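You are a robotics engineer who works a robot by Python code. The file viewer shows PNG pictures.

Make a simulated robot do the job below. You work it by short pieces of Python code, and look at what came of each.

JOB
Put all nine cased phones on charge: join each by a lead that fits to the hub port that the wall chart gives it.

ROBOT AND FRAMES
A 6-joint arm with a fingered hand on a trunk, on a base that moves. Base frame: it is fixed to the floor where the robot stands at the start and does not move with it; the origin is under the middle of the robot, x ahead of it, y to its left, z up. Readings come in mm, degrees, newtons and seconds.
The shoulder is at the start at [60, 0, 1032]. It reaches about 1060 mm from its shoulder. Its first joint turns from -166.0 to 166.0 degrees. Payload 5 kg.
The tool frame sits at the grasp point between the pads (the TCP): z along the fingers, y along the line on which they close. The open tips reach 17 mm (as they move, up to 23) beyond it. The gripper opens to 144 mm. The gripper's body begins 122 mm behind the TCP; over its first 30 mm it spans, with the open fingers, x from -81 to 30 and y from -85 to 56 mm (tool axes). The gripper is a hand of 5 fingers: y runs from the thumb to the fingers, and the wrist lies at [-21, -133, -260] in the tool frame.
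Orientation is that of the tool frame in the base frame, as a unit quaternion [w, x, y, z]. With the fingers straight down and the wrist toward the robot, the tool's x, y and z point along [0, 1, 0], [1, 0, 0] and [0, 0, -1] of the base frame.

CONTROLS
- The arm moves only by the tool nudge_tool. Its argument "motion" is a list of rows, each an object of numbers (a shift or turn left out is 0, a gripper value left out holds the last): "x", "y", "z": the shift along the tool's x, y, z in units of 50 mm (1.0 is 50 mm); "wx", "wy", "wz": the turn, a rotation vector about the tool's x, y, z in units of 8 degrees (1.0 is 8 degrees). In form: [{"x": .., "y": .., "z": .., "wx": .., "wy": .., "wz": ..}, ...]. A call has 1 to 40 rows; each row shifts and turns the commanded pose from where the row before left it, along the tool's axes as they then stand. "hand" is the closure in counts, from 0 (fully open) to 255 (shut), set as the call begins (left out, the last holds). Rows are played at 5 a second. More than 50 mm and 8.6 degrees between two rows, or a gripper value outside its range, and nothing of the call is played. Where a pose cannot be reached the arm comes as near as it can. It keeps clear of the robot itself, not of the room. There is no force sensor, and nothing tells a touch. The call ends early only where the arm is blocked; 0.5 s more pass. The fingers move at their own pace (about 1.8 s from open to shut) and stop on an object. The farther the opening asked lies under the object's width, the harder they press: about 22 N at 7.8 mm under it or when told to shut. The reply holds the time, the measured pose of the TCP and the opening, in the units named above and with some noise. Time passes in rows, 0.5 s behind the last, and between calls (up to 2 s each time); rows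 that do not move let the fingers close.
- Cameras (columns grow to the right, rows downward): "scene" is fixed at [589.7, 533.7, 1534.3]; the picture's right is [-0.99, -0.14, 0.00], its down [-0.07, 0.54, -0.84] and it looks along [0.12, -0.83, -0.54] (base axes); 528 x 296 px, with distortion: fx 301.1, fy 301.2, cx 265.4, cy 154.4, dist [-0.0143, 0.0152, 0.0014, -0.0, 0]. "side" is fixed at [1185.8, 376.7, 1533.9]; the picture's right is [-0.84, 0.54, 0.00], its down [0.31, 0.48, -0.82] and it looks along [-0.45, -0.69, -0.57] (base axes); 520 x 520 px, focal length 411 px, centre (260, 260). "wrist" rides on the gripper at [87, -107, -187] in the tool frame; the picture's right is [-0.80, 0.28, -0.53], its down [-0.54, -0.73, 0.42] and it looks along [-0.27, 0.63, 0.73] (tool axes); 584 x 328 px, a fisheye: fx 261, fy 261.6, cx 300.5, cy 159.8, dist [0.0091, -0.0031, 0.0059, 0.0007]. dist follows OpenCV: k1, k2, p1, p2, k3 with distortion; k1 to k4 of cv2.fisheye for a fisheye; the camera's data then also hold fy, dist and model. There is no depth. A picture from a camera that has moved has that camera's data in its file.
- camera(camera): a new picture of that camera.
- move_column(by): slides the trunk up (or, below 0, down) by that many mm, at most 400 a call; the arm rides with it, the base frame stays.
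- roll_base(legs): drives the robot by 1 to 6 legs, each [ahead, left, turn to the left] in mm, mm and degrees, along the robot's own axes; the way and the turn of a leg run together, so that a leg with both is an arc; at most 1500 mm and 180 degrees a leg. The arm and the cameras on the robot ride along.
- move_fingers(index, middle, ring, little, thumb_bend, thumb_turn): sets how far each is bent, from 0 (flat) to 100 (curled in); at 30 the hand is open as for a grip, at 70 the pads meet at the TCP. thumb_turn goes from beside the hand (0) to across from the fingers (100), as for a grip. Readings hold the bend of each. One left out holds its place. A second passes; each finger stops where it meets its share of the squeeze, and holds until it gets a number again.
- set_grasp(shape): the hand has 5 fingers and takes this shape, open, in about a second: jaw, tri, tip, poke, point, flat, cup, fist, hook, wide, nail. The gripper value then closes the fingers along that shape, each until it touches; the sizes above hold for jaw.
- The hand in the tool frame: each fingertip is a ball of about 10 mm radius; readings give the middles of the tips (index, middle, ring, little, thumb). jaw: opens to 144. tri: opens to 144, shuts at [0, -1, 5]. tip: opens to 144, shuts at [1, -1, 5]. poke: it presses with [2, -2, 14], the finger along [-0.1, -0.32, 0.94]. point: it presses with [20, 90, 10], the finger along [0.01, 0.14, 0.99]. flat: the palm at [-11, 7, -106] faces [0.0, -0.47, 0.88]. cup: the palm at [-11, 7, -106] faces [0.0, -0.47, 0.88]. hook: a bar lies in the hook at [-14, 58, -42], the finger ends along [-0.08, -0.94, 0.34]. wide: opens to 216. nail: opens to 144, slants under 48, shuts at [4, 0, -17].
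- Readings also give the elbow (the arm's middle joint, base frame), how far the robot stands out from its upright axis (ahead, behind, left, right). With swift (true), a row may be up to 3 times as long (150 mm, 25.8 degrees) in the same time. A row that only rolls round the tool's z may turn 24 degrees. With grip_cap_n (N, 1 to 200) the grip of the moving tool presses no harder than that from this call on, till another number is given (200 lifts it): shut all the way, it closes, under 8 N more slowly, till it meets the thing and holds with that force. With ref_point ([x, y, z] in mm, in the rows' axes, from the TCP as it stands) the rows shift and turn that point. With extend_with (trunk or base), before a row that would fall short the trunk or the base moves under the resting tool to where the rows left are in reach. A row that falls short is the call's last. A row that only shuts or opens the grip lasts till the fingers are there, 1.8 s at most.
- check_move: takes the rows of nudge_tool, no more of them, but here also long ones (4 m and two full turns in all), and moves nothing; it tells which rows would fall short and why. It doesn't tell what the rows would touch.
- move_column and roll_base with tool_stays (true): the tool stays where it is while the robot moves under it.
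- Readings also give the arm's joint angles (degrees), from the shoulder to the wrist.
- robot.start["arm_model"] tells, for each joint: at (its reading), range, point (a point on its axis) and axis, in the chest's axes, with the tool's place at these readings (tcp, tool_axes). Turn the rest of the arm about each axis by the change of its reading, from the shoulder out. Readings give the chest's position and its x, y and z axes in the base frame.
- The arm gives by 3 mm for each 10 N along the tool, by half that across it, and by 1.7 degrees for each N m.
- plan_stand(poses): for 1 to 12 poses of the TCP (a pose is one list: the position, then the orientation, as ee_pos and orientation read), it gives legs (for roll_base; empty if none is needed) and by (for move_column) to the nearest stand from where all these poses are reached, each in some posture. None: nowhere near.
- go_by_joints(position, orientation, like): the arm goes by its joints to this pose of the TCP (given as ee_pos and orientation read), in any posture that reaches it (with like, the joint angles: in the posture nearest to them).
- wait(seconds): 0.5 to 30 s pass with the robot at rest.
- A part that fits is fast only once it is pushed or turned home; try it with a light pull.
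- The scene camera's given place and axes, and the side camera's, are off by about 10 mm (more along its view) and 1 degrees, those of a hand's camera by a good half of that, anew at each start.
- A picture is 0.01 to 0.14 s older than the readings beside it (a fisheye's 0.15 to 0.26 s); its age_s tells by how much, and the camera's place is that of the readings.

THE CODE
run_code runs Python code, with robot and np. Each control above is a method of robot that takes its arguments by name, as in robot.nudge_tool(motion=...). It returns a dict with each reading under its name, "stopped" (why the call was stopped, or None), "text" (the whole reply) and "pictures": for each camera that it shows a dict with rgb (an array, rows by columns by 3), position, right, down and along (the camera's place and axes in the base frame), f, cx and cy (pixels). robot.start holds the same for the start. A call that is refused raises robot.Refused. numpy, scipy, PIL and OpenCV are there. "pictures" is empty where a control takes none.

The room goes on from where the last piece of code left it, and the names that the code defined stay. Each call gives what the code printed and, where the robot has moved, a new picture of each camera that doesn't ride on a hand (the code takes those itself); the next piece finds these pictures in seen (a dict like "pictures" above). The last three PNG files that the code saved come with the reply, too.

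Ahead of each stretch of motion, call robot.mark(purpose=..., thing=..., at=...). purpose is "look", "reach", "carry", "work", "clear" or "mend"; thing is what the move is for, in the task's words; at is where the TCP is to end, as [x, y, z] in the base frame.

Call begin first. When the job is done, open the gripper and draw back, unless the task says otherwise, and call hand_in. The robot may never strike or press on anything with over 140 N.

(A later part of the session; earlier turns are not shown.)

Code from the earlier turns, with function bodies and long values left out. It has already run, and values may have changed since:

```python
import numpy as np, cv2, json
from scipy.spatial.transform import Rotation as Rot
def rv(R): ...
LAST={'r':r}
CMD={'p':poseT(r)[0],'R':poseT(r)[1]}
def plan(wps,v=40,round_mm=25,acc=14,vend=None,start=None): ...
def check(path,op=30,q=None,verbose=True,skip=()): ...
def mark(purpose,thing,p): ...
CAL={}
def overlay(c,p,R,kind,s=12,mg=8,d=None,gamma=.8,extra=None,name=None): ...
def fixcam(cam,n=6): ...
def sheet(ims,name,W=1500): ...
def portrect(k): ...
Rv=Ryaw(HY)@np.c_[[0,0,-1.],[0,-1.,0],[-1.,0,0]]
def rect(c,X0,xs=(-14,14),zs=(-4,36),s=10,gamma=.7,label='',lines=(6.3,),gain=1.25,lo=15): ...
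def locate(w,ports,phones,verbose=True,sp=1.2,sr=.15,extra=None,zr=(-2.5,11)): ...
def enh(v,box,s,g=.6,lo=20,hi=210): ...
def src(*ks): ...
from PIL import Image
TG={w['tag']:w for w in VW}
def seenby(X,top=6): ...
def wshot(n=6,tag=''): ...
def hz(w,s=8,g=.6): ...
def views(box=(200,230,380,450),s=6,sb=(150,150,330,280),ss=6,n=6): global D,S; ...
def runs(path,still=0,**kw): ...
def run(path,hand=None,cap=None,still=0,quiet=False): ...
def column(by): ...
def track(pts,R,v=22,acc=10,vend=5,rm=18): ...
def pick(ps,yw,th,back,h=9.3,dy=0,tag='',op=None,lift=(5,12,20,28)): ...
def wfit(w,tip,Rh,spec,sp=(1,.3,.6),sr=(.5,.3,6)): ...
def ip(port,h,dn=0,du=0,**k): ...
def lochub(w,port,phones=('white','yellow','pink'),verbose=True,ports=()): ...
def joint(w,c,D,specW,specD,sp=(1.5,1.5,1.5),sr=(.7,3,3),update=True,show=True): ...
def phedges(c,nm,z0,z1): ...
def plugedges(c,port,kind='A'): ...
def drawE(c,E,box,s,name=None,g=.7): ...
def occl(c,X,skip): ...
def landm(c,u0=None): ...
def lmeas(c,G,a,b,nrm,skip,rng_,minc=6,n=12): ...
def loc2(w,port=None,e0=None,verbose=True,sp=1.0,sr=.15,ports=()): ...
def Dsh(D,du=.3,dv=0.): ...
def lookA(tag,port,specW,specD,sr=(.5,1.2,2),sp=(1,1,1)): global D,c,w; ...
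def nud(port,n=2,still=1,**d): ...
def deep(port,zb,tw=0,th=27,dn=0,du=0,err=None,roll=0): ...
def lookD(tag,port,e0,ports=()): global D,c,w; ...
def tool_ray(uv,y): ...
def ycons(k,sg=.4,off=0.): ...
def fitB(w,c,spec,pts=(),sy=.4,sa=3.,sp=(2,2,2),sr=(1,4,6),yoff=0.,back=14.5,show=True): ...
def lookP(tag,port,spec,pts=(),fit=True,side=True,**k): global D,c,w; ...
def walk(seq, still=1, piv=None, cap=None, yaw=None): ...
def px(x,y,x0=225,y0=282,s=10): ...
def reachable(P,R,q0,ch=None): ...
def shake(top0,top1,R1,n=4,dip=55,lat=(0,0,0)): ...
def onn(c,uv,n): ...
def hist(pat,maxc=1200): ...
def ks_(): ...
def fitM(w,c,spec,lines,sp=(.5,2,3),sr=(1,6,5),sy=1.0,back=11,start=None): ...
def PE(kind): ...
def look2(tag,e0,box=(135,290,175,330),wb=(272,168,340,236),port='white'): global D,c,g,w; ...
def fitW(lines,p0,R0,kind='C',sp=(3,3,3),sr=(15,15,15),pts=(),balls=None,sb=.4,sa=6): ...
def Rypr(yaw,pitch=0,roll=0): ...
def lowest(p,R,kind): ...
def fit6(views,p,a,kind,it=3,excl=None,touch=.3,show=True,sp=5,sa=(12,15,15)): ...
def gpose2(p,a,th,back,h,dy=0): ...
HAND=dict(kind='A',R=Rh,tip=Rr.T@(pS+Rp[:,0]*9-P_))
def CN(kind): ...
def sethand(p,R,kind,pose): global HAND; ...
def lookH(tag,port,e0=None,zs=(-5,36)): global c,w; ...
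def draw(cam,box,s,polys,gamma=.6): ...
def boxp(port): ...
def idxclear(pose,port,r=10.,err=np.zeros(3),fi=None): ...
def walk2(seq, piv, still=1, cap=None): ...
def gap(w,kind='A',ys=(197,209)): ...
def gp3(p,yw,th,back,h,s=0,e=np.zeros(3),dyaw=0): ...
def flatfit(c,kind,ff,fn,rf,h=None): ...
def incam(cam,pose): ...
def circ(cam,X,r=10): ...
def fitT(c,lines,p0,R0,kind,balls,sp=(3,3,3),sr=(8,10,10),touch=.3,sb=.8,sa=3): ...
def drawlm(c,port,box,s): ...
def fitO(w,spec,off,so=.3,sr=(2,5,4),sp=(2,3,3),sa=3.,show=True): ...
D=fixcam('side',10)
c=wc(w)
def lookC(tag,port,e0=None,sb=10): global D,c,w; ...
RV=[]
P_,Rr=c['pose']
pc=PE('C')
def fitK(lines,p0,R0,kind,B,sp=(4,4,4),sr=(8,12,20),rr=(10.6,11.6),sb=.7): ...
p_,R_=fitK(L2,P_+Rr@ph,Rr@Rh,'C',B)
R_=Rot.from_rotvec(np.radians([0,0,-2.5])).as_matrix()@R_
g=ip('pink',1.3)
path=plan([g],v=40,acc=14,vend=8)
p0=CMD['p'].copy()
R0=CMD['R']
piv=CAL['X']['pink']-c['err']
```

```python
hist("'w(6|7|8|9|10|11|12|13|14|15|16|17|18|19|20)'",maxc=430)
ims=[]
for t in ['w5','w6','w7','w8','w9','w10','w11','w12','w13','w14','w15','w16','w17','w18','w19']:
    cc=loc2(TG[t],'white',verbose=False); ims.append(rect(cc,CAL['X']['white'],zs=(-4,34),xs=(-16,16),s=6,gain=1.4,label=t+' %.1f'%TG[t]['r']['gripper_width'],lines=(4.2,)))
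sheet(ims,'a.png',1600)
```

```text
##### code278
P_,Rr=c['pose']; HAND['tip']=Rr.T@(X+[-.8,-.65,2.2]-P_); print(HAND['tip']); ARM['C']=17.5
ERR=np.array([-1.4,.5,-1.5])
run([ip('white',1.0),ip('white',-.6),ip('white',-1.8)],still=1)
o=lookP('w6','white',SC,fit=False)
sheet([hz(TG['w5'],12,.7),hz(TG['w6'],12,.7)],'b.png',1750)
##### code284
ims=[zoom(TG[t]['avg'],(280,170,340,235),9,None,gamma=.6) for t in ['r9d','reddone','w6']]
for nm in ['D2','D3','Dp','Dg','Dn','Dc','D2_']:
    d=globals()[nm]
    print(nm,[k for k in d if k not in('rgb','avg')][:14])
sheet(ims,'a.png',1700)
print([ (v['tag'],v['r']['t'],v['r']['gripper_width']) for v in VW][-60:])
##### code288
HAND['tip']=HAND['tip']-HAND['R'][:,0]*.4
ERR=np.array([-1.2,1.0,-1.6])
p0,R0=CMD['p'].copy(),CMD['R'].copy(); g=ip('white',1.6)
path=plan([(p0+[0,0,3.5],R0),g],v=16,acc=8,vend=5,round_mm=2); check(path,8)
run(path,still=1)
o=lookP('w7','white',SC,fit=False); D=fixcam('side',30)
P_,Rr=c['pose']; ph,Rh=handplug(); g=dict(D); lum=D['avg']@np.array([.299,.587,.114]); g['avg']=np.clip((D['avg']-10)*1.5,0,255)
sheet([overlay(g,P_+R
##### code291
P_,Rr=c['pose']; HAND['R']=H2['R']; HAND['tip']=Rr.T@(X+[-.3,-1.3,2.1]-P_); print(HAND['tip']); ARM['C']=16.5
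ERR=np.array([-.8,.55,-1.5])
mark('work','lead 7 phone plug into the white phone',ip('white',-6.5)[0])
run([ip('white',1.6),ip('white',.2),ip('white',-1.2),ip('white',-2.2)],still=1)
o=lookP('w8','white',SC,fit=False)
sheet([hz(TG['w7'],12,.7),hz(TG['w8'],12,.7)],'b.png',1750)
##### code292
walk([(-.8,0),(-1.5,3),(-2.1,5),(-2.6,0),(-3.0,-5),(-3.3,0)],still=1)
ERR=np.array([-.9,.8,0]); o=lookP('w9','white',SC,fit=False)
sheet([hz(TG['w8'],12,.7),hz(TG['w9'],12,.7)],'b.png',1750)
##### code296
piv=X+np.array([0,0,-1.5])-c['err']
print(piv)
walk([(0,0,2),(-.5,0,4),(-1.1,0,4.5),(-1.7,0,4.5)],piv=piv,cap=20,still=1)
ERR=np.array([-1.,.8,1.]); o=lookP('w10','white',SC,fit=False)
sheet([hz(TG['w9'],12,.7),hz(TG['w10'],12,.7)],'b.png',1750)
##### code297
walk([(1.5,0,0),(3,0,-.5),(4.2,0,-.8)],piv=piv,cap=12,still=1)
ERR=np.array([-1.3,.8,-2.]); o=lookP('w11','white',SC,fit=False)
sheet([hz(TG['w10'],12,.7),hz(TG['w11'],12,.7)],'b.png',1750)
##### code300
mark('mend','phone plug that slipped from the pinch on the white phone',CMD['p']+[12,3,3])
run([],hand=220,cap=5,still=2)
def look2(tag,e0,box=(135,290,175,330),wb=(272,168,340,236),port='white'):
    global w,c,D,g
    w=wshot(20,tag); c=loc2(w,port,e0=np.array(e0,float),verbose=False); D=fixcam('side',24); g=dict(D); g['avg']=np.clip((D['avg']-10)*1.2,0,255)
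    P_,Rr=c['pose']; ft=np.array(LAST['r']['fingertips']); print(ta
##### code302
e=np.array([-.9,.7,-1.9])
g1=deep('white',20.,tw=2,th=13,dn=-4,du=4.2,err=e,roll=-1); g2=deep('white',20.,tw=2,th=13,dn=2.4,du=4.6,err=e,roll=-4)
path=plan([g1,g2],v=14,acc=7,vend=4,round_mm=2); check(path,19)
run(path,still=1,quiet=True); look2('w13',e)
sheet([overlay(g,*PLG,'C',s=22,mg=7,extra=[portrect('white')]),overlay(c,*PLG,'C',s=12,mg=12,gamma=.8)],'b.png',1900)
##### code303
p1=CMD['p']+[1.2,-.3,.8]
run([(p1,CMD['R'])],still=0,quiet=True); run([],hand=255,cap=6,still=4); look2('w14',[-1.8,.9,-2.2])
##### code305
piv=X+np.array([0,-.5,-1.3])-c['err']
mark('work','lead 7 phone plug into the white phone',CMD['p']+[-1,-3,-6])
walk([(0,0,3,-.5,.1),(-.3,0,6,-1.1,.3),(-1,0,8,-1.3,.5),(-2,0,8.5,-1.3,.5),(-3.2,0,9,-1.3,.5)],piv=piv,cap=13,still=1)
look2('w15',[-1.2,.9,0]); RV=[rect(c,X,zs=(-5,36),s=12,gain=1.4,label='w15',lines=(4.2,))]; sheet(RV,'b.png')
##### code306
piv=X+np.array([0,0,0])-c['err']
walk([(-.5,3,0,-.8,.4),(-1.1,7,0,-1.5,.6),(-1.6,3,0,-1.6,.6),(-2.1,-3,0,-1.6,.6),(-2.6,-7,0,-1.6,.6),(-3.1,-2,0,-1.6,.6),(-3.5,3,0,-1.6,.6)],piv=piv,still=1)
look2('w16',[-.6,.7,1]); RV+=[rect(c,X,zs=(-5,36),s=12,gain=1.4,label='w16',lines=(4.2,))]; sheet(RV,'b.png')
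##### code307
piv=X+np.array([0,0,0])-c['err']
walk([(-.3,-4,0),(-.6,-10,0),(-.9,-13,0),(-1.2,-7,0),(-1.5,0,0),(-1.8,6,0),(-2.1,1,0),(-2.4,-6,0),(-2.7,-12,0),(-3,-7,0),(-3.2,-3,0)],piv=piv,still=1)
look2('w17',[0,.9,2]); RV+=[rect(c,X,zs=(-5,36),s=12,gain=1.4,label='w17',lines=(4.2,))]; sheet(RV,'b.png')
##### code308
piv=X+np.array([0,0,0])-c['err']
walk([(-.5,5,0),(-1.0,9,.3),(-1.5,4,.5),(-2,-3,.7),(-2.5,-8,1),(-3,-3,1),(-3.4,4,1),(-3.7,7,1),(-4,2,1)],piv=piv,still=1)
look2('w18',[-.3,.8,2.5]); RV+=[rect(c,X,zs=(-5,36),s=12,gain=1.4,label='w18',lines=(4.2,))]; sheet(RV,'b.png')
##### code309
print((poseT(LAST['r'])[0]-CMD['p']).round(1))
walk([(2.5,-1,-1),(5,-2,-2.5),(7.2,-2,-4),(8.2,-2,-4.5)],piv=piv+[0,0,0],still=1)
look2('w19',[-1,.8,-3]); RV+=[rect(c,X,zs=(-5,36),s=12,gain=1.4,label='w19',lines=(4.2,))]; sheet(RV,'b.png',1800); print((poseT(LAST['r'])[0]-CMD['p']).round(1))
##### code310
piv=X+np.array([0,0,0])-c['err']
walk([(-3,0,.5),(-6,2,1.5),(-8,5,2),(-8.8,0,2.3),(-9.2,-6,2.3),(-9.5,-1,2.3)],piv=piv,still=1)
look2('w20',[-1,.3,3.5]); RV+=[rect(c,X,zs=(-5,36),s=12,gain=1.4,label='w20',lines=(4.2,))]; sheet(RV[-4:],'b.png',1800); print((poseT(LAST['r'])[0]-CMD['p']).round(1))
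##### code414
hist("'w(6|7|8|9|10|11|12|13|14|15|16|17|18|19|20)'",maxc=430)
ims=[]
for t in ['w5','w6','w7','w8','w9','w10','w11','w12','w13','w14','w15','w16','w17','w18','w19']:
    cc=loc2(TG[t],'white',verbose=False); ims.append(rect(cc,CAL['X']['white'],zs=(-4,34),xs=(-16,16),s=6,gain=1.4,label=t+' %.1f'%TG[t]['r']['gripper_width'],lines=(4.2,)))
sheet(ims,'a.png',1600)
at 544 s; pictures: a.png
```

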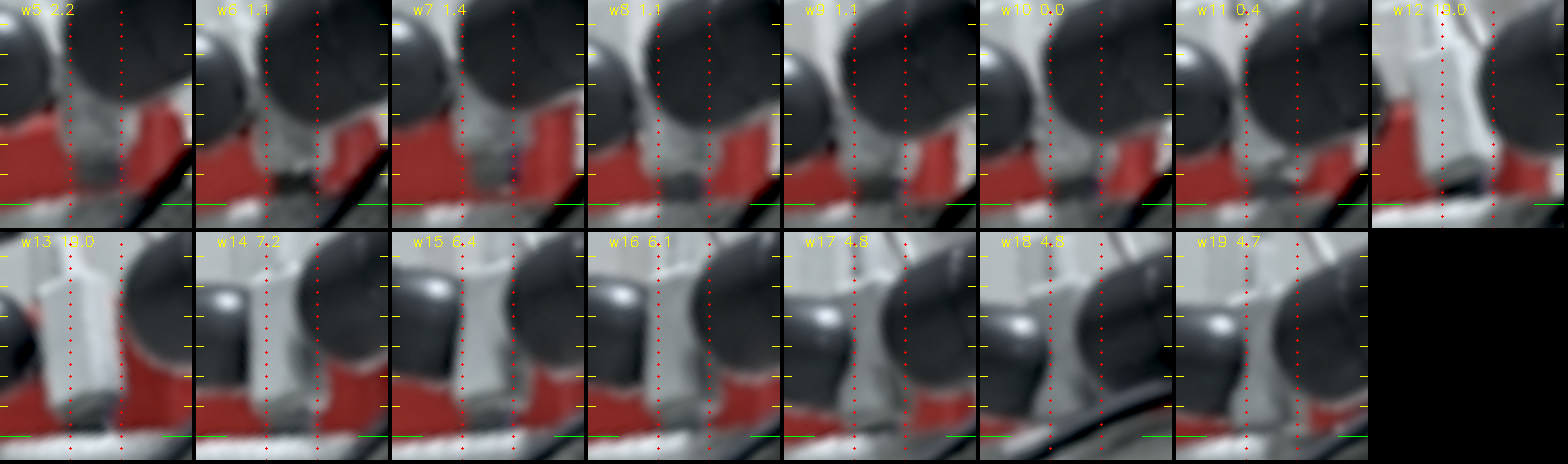

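```python
piv=CAL['X']['pink']-c['err']
walk([(-.4,3,0,.3,0),(-.8,5,0,.5,0),(-1.1,1,0,.6,0),(-1.3,-2,0,.6,0),(-1.4,2,0,.6,0)],piv=piv,still=0)
w=wshot(6,'p5'); c5=loc2(w,'pink',e0=np.array([1.,1.,-2.]),verbose=False); RV.append(rect(c5,CAL['X']['pink'],zs=(-5,40),s=11,gain=1.5,label='p5',lines=(4.2,)))
e=np.array([-.2,1.2,-3.])
run([(CMD['p']+[0,0,.8],CMD['R'])],hand=220,cap=5,still=0,quiet=True)
g=deep('pink',20.5,tw=-3,th=16,dn=-1.5,du=1.2,err=e); path=plan([g],v=20,acc=12,vend=8); check(path,19)
run(path,still=1,quiet=True); HAND['R']=g[1].T@Rv; HAND['tip']=g[1].T@(CAL['X']['pink']+[0,0,-1.7]-g[0]-e)
lookC('p6','pink',e)
```

```text
rows 3 ikerr 0.0 qend [ 45.  16. 117. -48. -55. -24.] qmin [ 43.  15. 117. -48. -55. -28.] qmax [ 45.  16. 119. -43. -54. -24.] dq [1. 1. 2. 4. 1. 3.]
  clear {'front': (6.2, 14, 2), 'back': (38.1, 0, 2)}
p6 err [ 0.59  1.13 -4.43] sd [0.22 0.11 0.13] read [-0.1 -0.6 -4.5] w 21.4 [  3.9  20.9 -15.7] [  3.4 -22.2 -17.8] balls [[1.5, 21.8, 18.5], [-2.6, -21.1, 19.7]]
tip-socket [ 0.63 -0.2  -3.  ] lat -0.47 along 0.46 plug rot [-0.1  0.5  0.4]
at 549 s; pictures: scene, side, a.png
```

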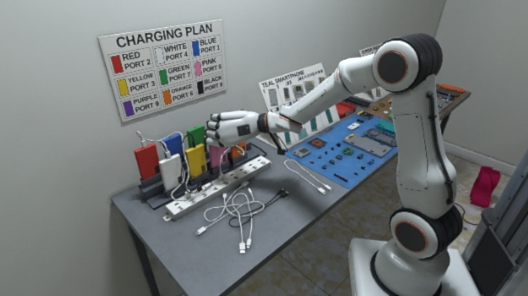

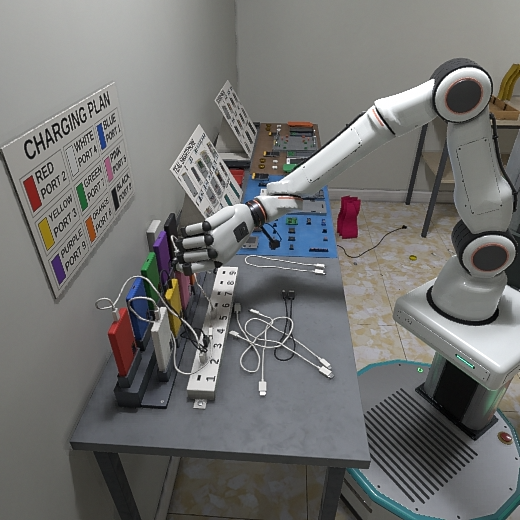

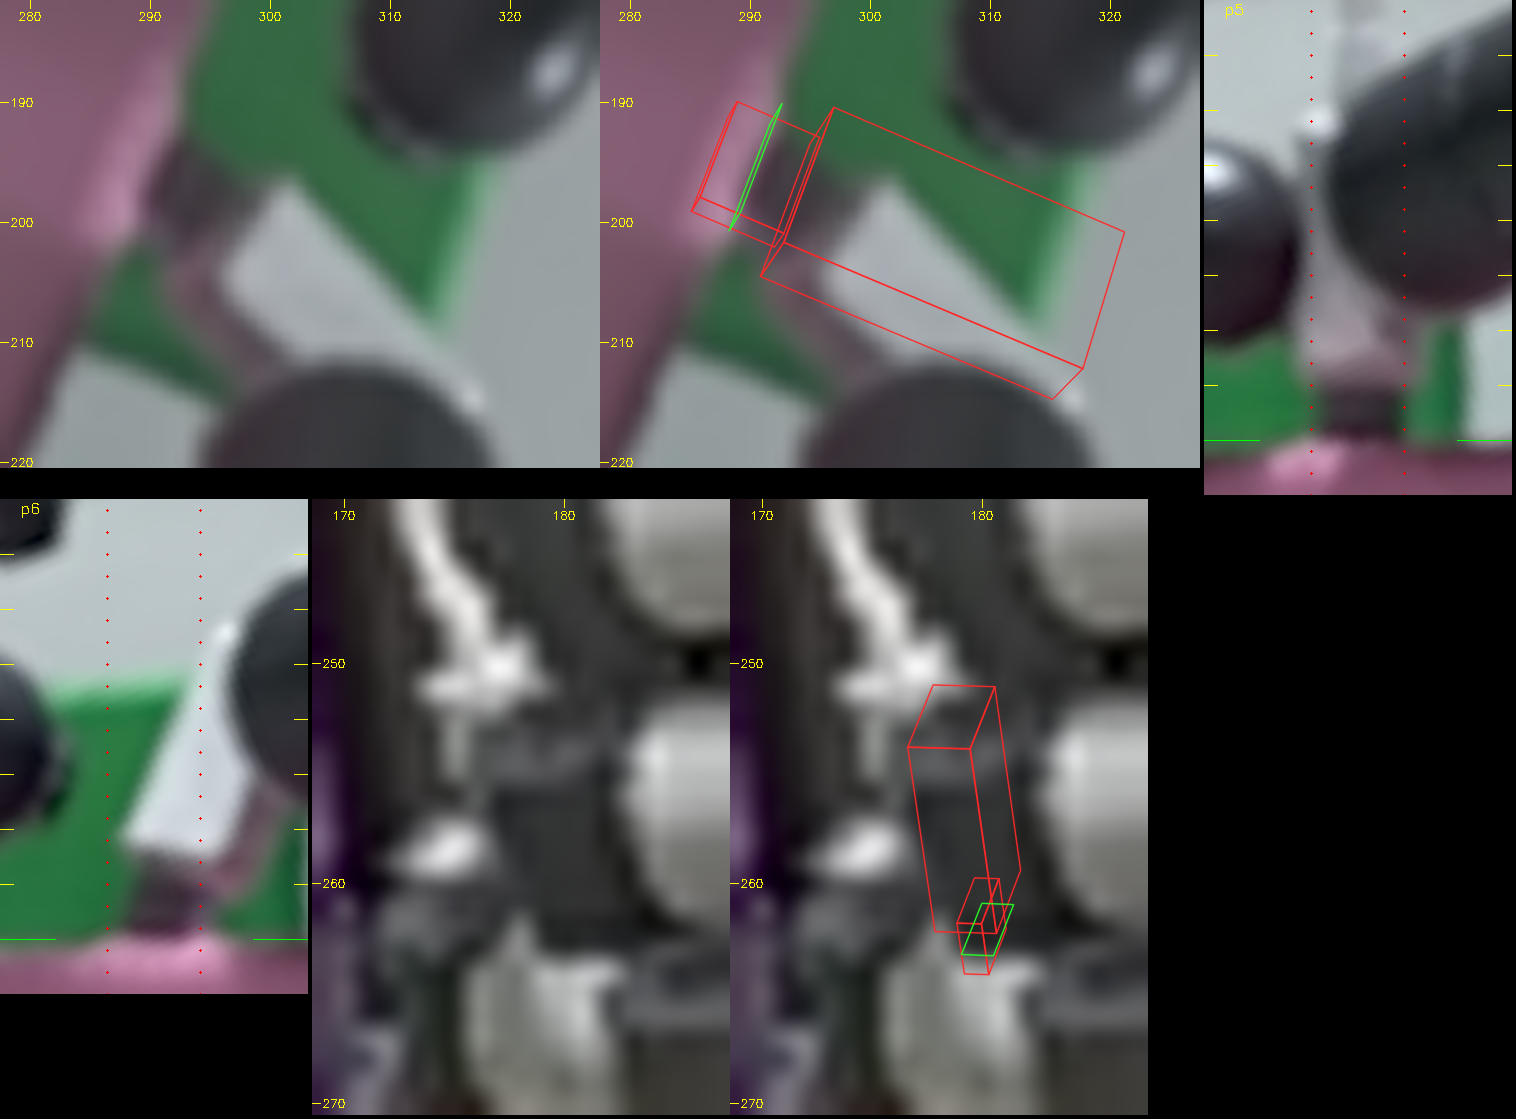

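```python
P_,Rr=c['pose']; ft=np.array(LAST['r']['fingertips']); B=ft[[0,4]]@Rr.T+P_; X=CAL['X']['pink']; Ds=dict(D); Ds['cx']=D['cx']+.05
R0=Rot.from_rotvec(np.radians([16,14,0])).as_matrix()@Rv; p0=X+[0,0,-.5]-R0[:,0]*6.5
L=[(c,*pc['far'],(302,196.4),.3),(c,*pc['far'],(313,209.5),.3),(c,*pc['near'],(290.7,206),.4),(c,*pc['near'],(296,213.5),.4),(c,*pc['sf'],(300,198),.4),(c,*pc['sf'],(296.5,203),.4),(c,*pc['mfar'],(295,194.5),.6),(c,*pc['mnear'],(290,201),.8),(Ds,*pc['ax'],(175.3,247.5),.4),(Ds,*pc['ax'],(173.8,244.5),.8),(Ds,*pc['rb'],(175,251.8),.6)]
p_,R_=fitW(L,p0,R0,'C',sp=(1.5,2,1.5),sr=(15,15,12))
print('tip',(p_+6.5*R_[:,0]-X).round(1),'rot',np.degrees(rv(R_@Rv.T)).round(1),'balls',((B-p_)@R_).round(1),'pinch',(p_-14*R_[:,0]-X).round(1))
sheet([overlay(c,p_,R_,'C',s=12,mg=7,extra=[portrect('pink')]),overlay(Ds,p_,R_,'C',s=22,mg=9,extra=[portrect('pink'),circ(D,B[0]),circ(D,B[1])])],'a.png',1900)
```

```text
v [-1.9 -1.5  0.6  1.   7.4  3.5] sd [1.2 0.6 0.3 2.7 2.9 7.1] res [ 1.8  0.6  0.1 -2.7  0.3 -0.6 -1.1  0.1 -0.3  0.  -1.3]
tip [-2.8 -1.5  0.4] rot [16.6 21.8  2.5] balls [[ -4.9 -27.6   0.5]
 [-16.   13.3   8.6]] pinch [ 4.9 -7.  18.6]
at 549 s; pictures: a.png
```

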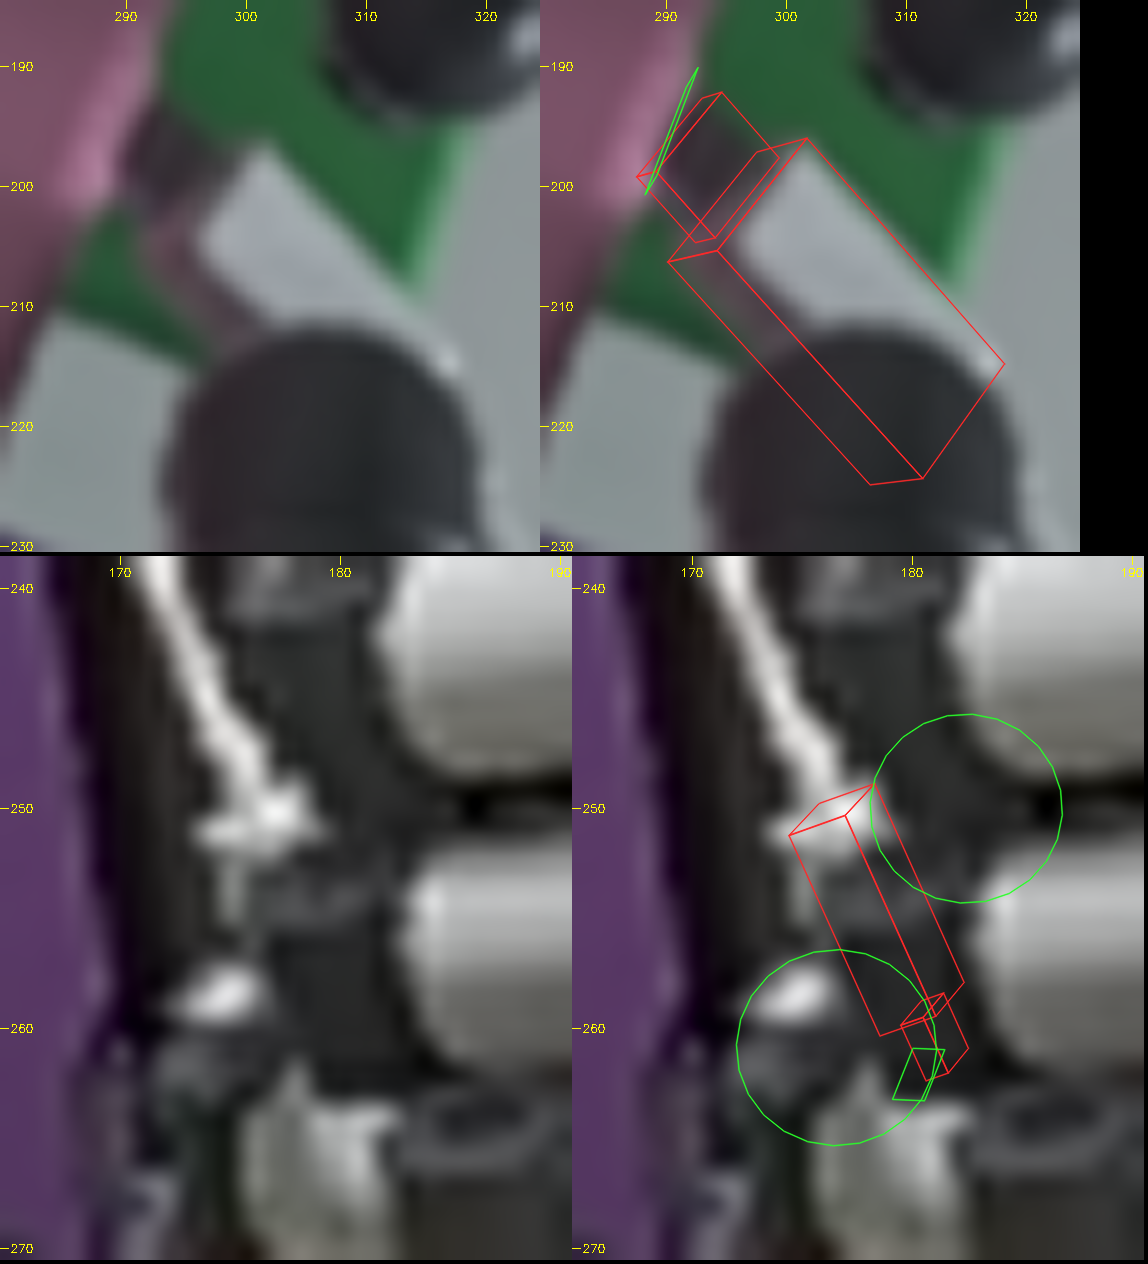

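```python
piv=B[1]-c['err']
walk([(0.3,-3.5,0,.8,0),(0.6,-7,0,1.6,0)],piv=piv,still=0)
run([],hand=255,cap=6,still=4,quiet=True)
HAND['R']=CMD['R'].T@Rot.from_rotvec(np.radians([0,18,-5])).as_matrix()@Rv; HAND['tip']=CMD['R'].T@(X+[-1,0,-1]-CMD['p']-c['err'])
lookC('p7','pink',c['err'])
```

```text
p7 err [ 1.14  1.06 -4.  ] sd [0.22 0.11 0.12] read [-0.2  0.1 -5.3] w 0.1 [  6.4   6.5 -15.9] [  2.7 -11.  -18.1] balls [[5.5, 6.9, 17.3], [1.4, -10.1, 21.4]]
tip-socket [-0.6  -0.12 -0.4 ] lat 0.1 along -0.61 plug rot [ 0.1 18.4 -4.7]
at 552 s; pictures: scene, side, a.png
```

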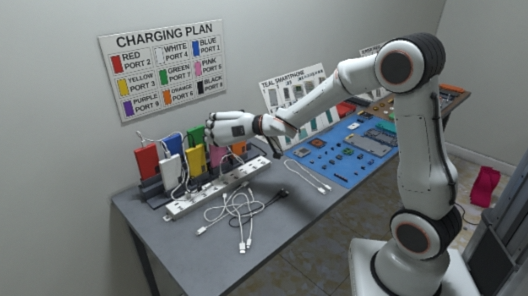

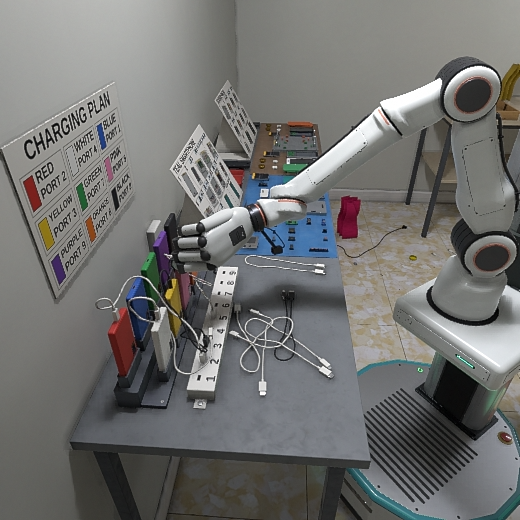

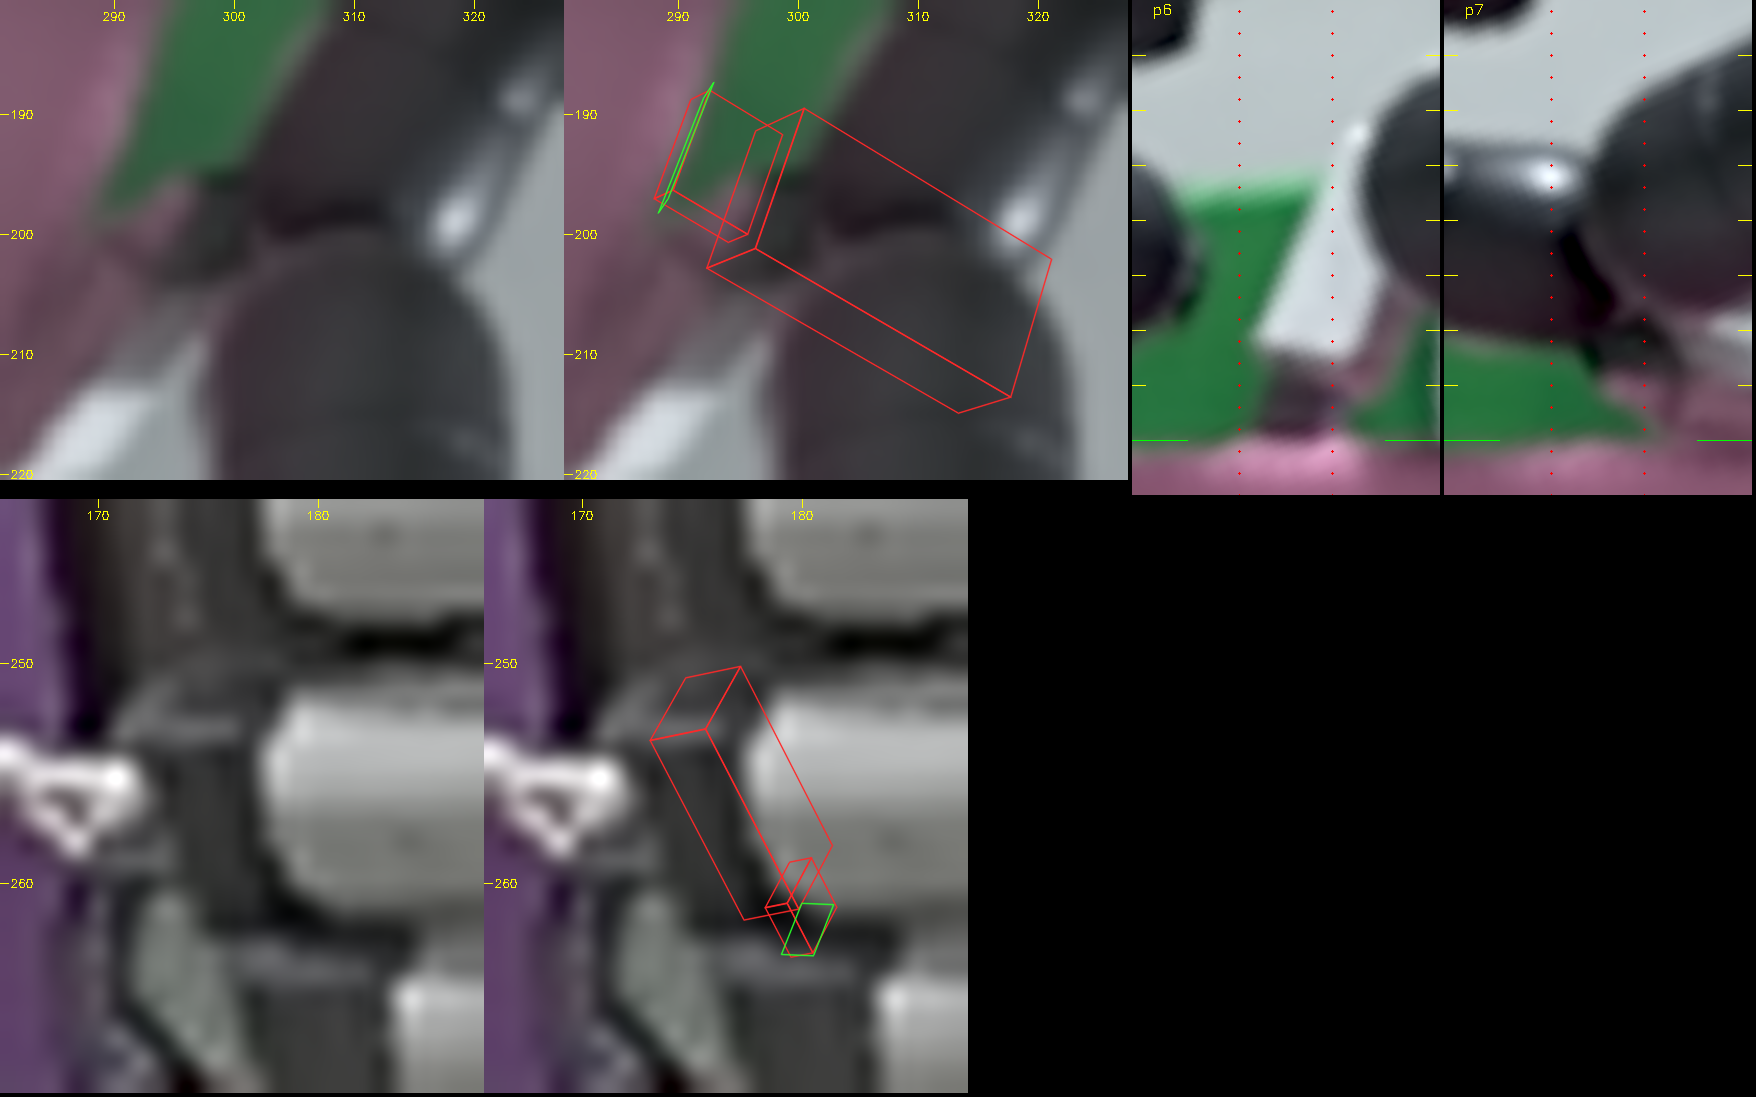

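```python
D=fixcam('side',20); S=fixcam('scene',20)
sheet([enh(D,(130,215,240,335),9,g=.7,lo=5,hi=215)],'a.png',1900); sheet([enh(S,(165,95,275,195),10,g=.7,lo=10,hi=215)],'b.png',1900)
Image.fromarray(np.rot90(enh(w,(120,60,460,328),4,g=.7),1).copy()).save('c.png')
```

```text
at 552 s; pictures: a.png, b.png, c.png
```

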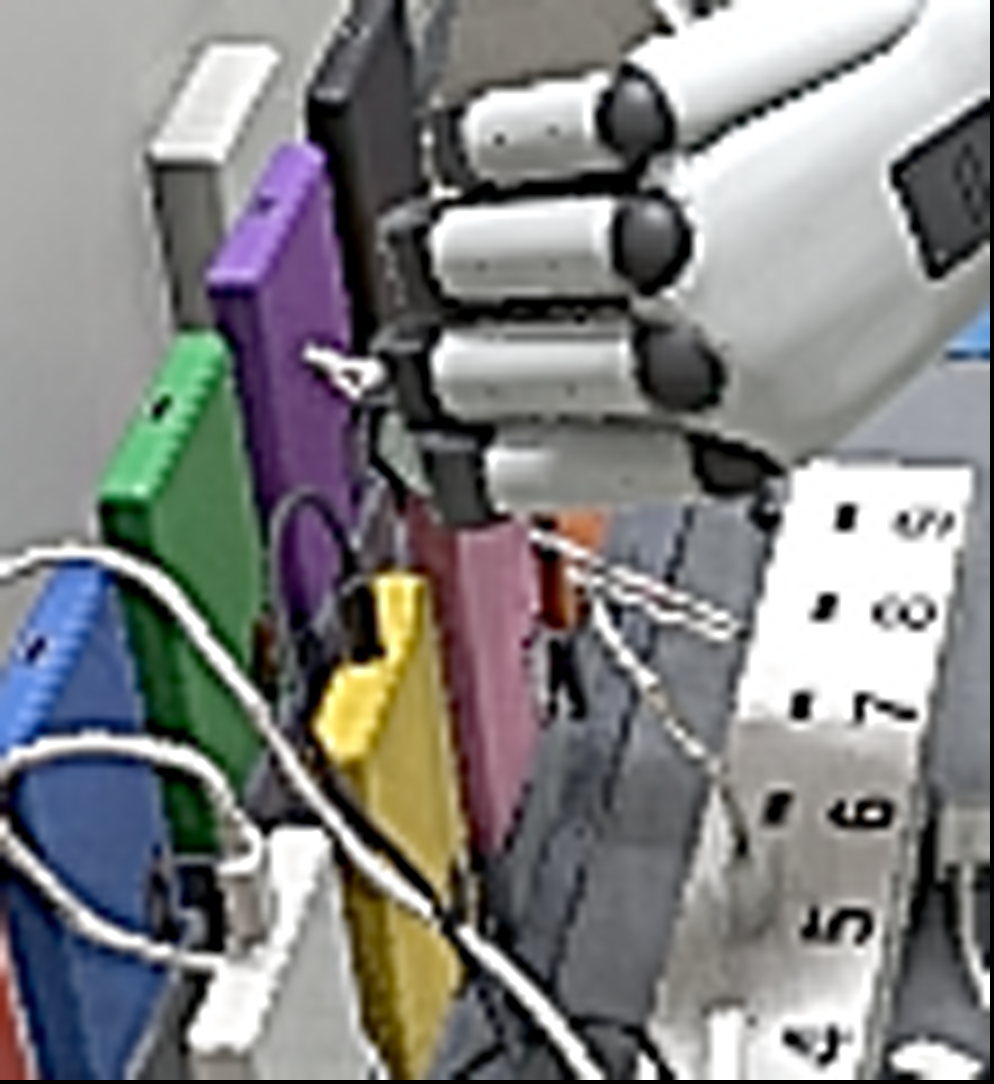

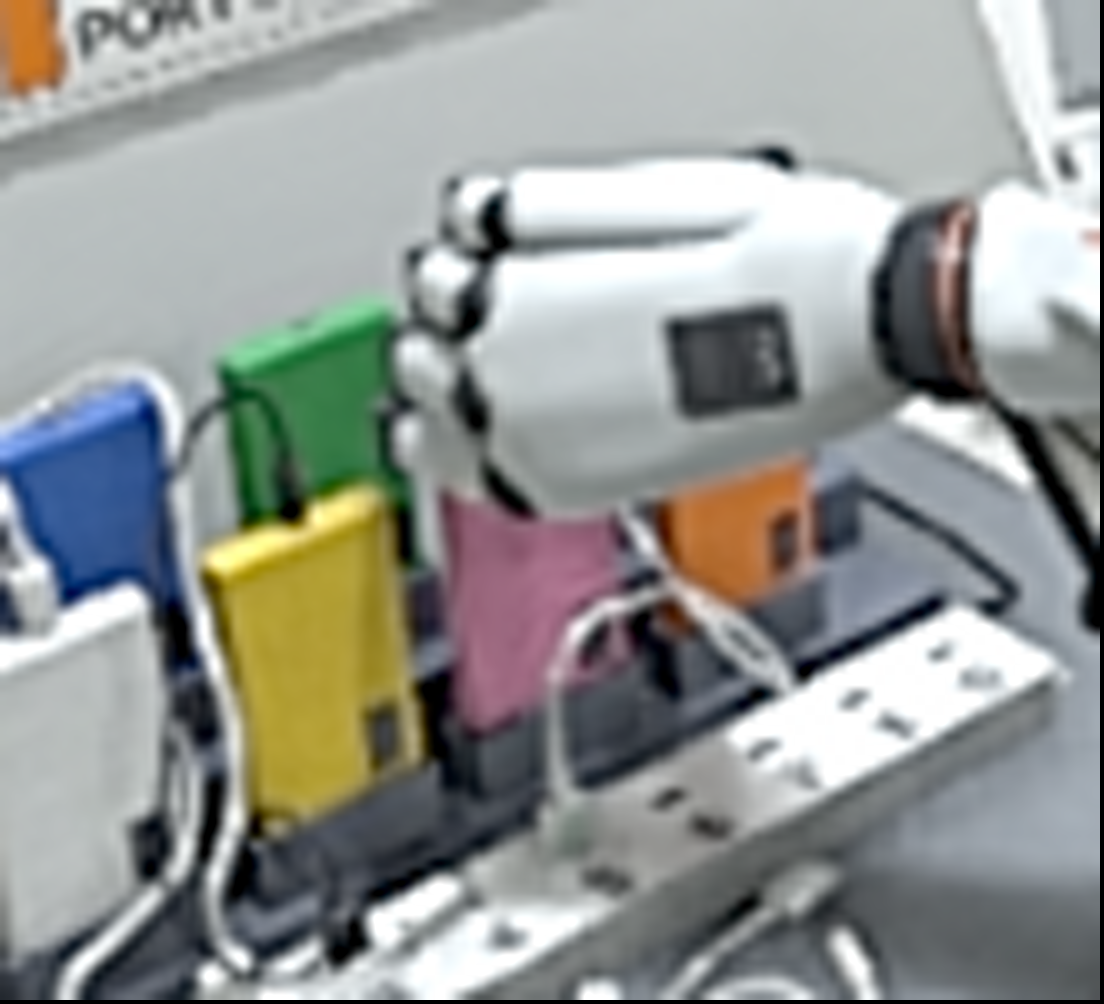

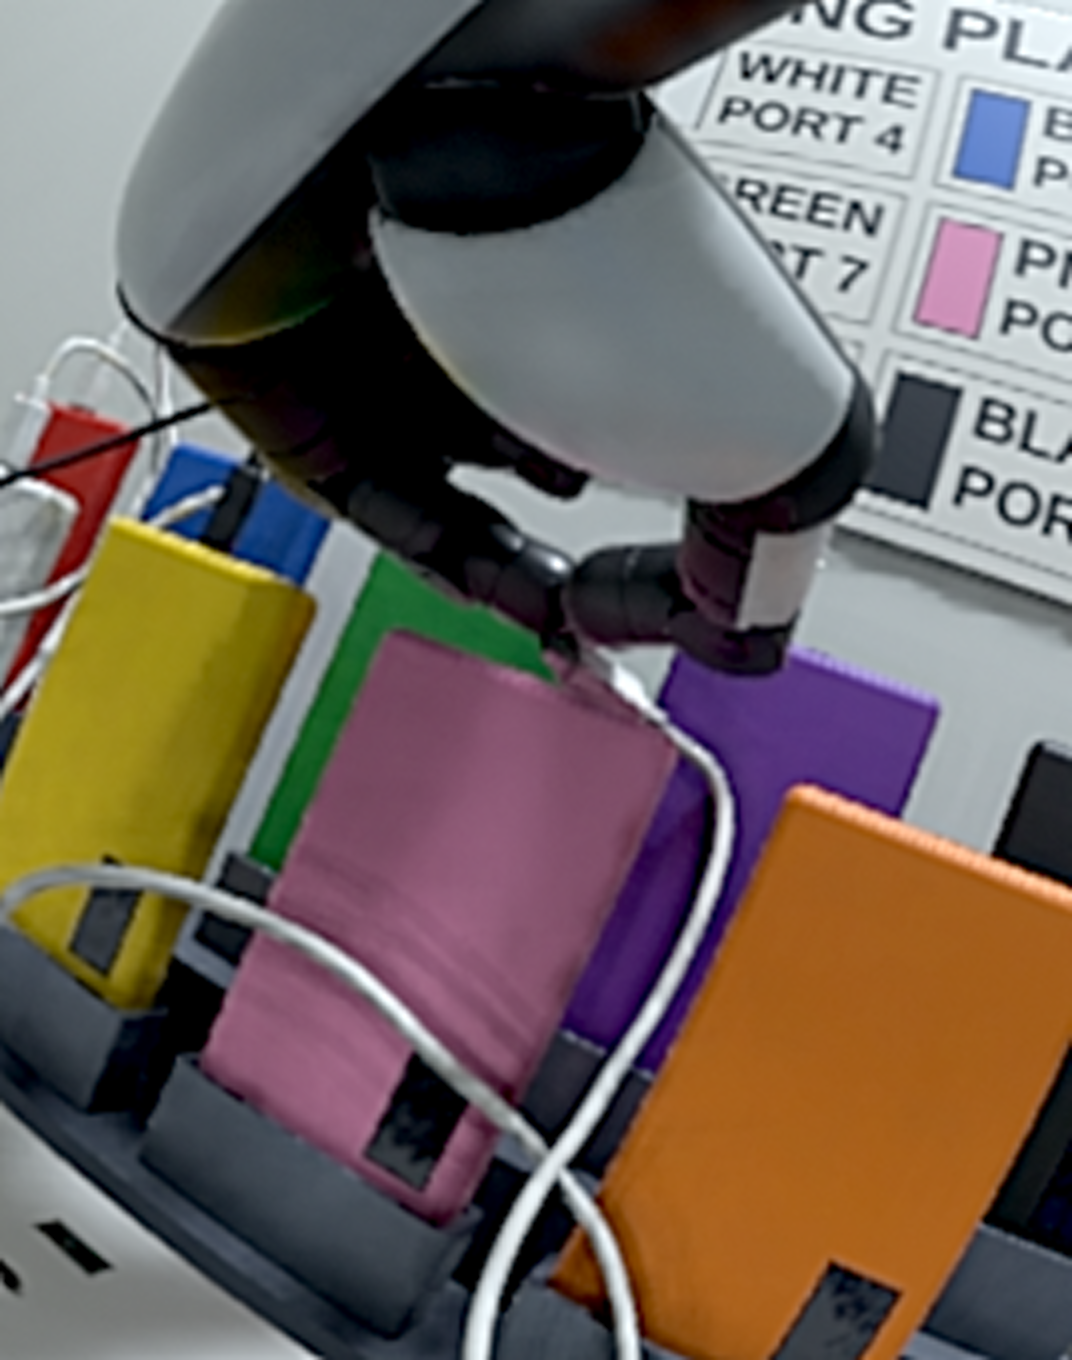

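```python
p0=CMD['p'].copy(); R0=CMD['R']
mark('mend','phone plug that toppled on the pink phone',p0+[-22,0,-1.5])
run([(p0+d,R0) for d in np.array([[-1,0,-1.2],[-4,0,-2],[-8,1,-2],[-12,2,-2],[-16,3,-2]])],still=1)
w=wshot(12,'p8'); D=fixcam('side',12)
sheet([np.rot90(enh(w,(220,140,360,300),6,g=.7),1).copy(),enh(D,(150,235,220,300),12,g=.7,lo=5,hi=215)],'a.png',1900)
```

```text
t 553.5 at [ 944.71  247.99 1009.8 ] err [ 0.16  0.87 -5.3 ] rot [0.06 0.61 0.  ] w 0.1 tips [6.4, 6.5, -15.9] [3.1, -9.7, -18.0] q [ 41.  13. 122. -37. -48. -34.] cz 1032.0
at 554 s; pictures: scene, side, a.png
```

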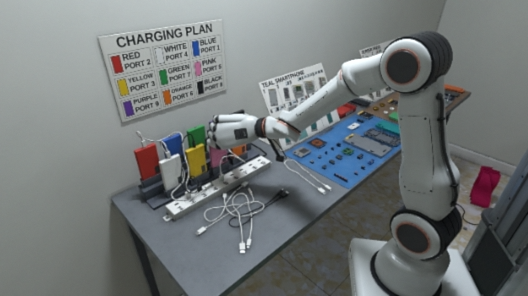

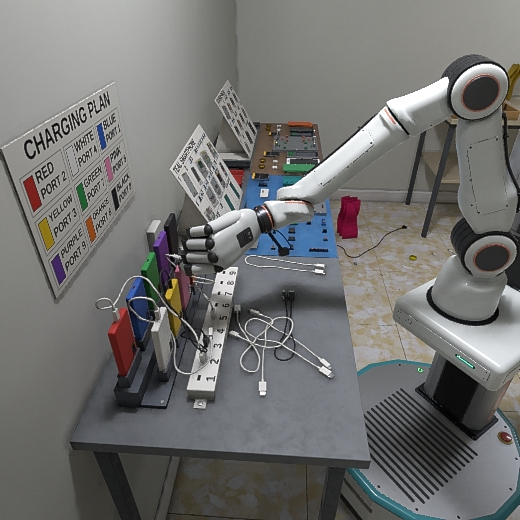

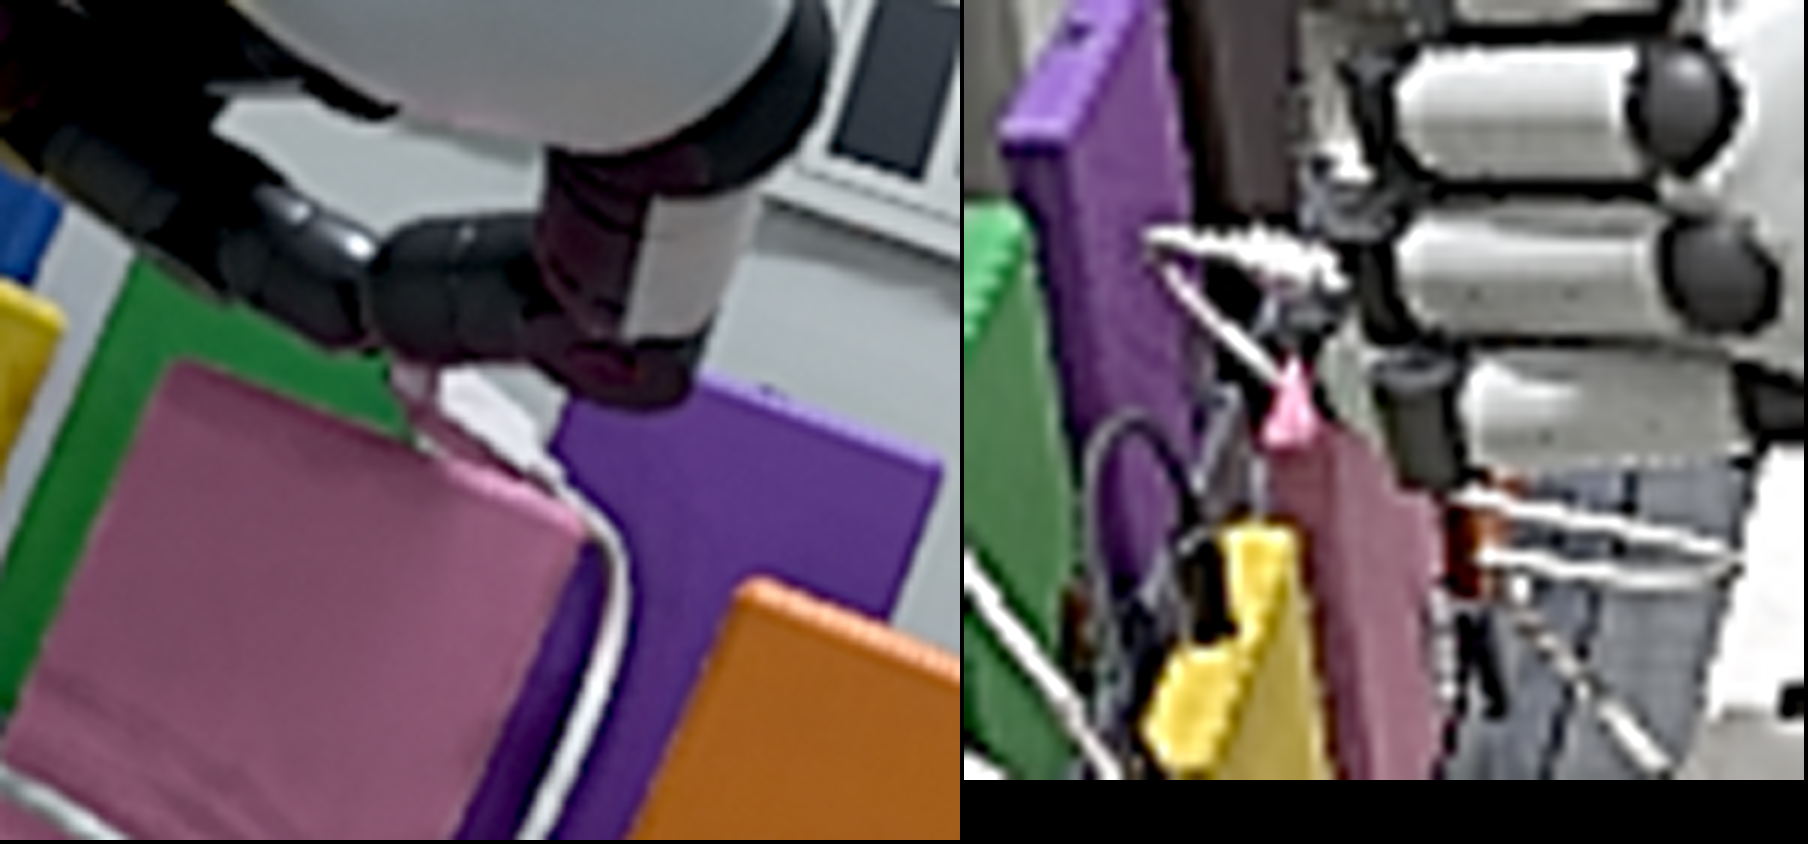

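```python
p0=CMD['p'].copy(); R0=CMD['R']
run([(p0+d,R0) for d in np.array([[-4,1,0],[-9,2,0],[-15,3,0],[-22,4,0],[-30,4,0],[-38,4,0],[-43,4,0]])],still=1)
w=wshot(12,'p9'); D=fixcam('side',12)
sheet([np.rot90(enh(w,(160,120,380,328),4,g=.7),1).copy(),enh(D,(150,235,250,340),8,g=.7,lo=5,hi=215)],'a.png',1900)
```

```text
t 555.4 at [ 902.59  252.57 1010.  ] err [ 1.04  1.45 -5.1 ] rot [0.06 0.61 0.  ] w 0.1 tips [5.7, 5.7, -14.7] [3.1, -9.7, -18.0] q [ 40.   7. 130. -35. -50. -36.] cz 1032.0
at 555 s; pictures: scene, side, a.png
```

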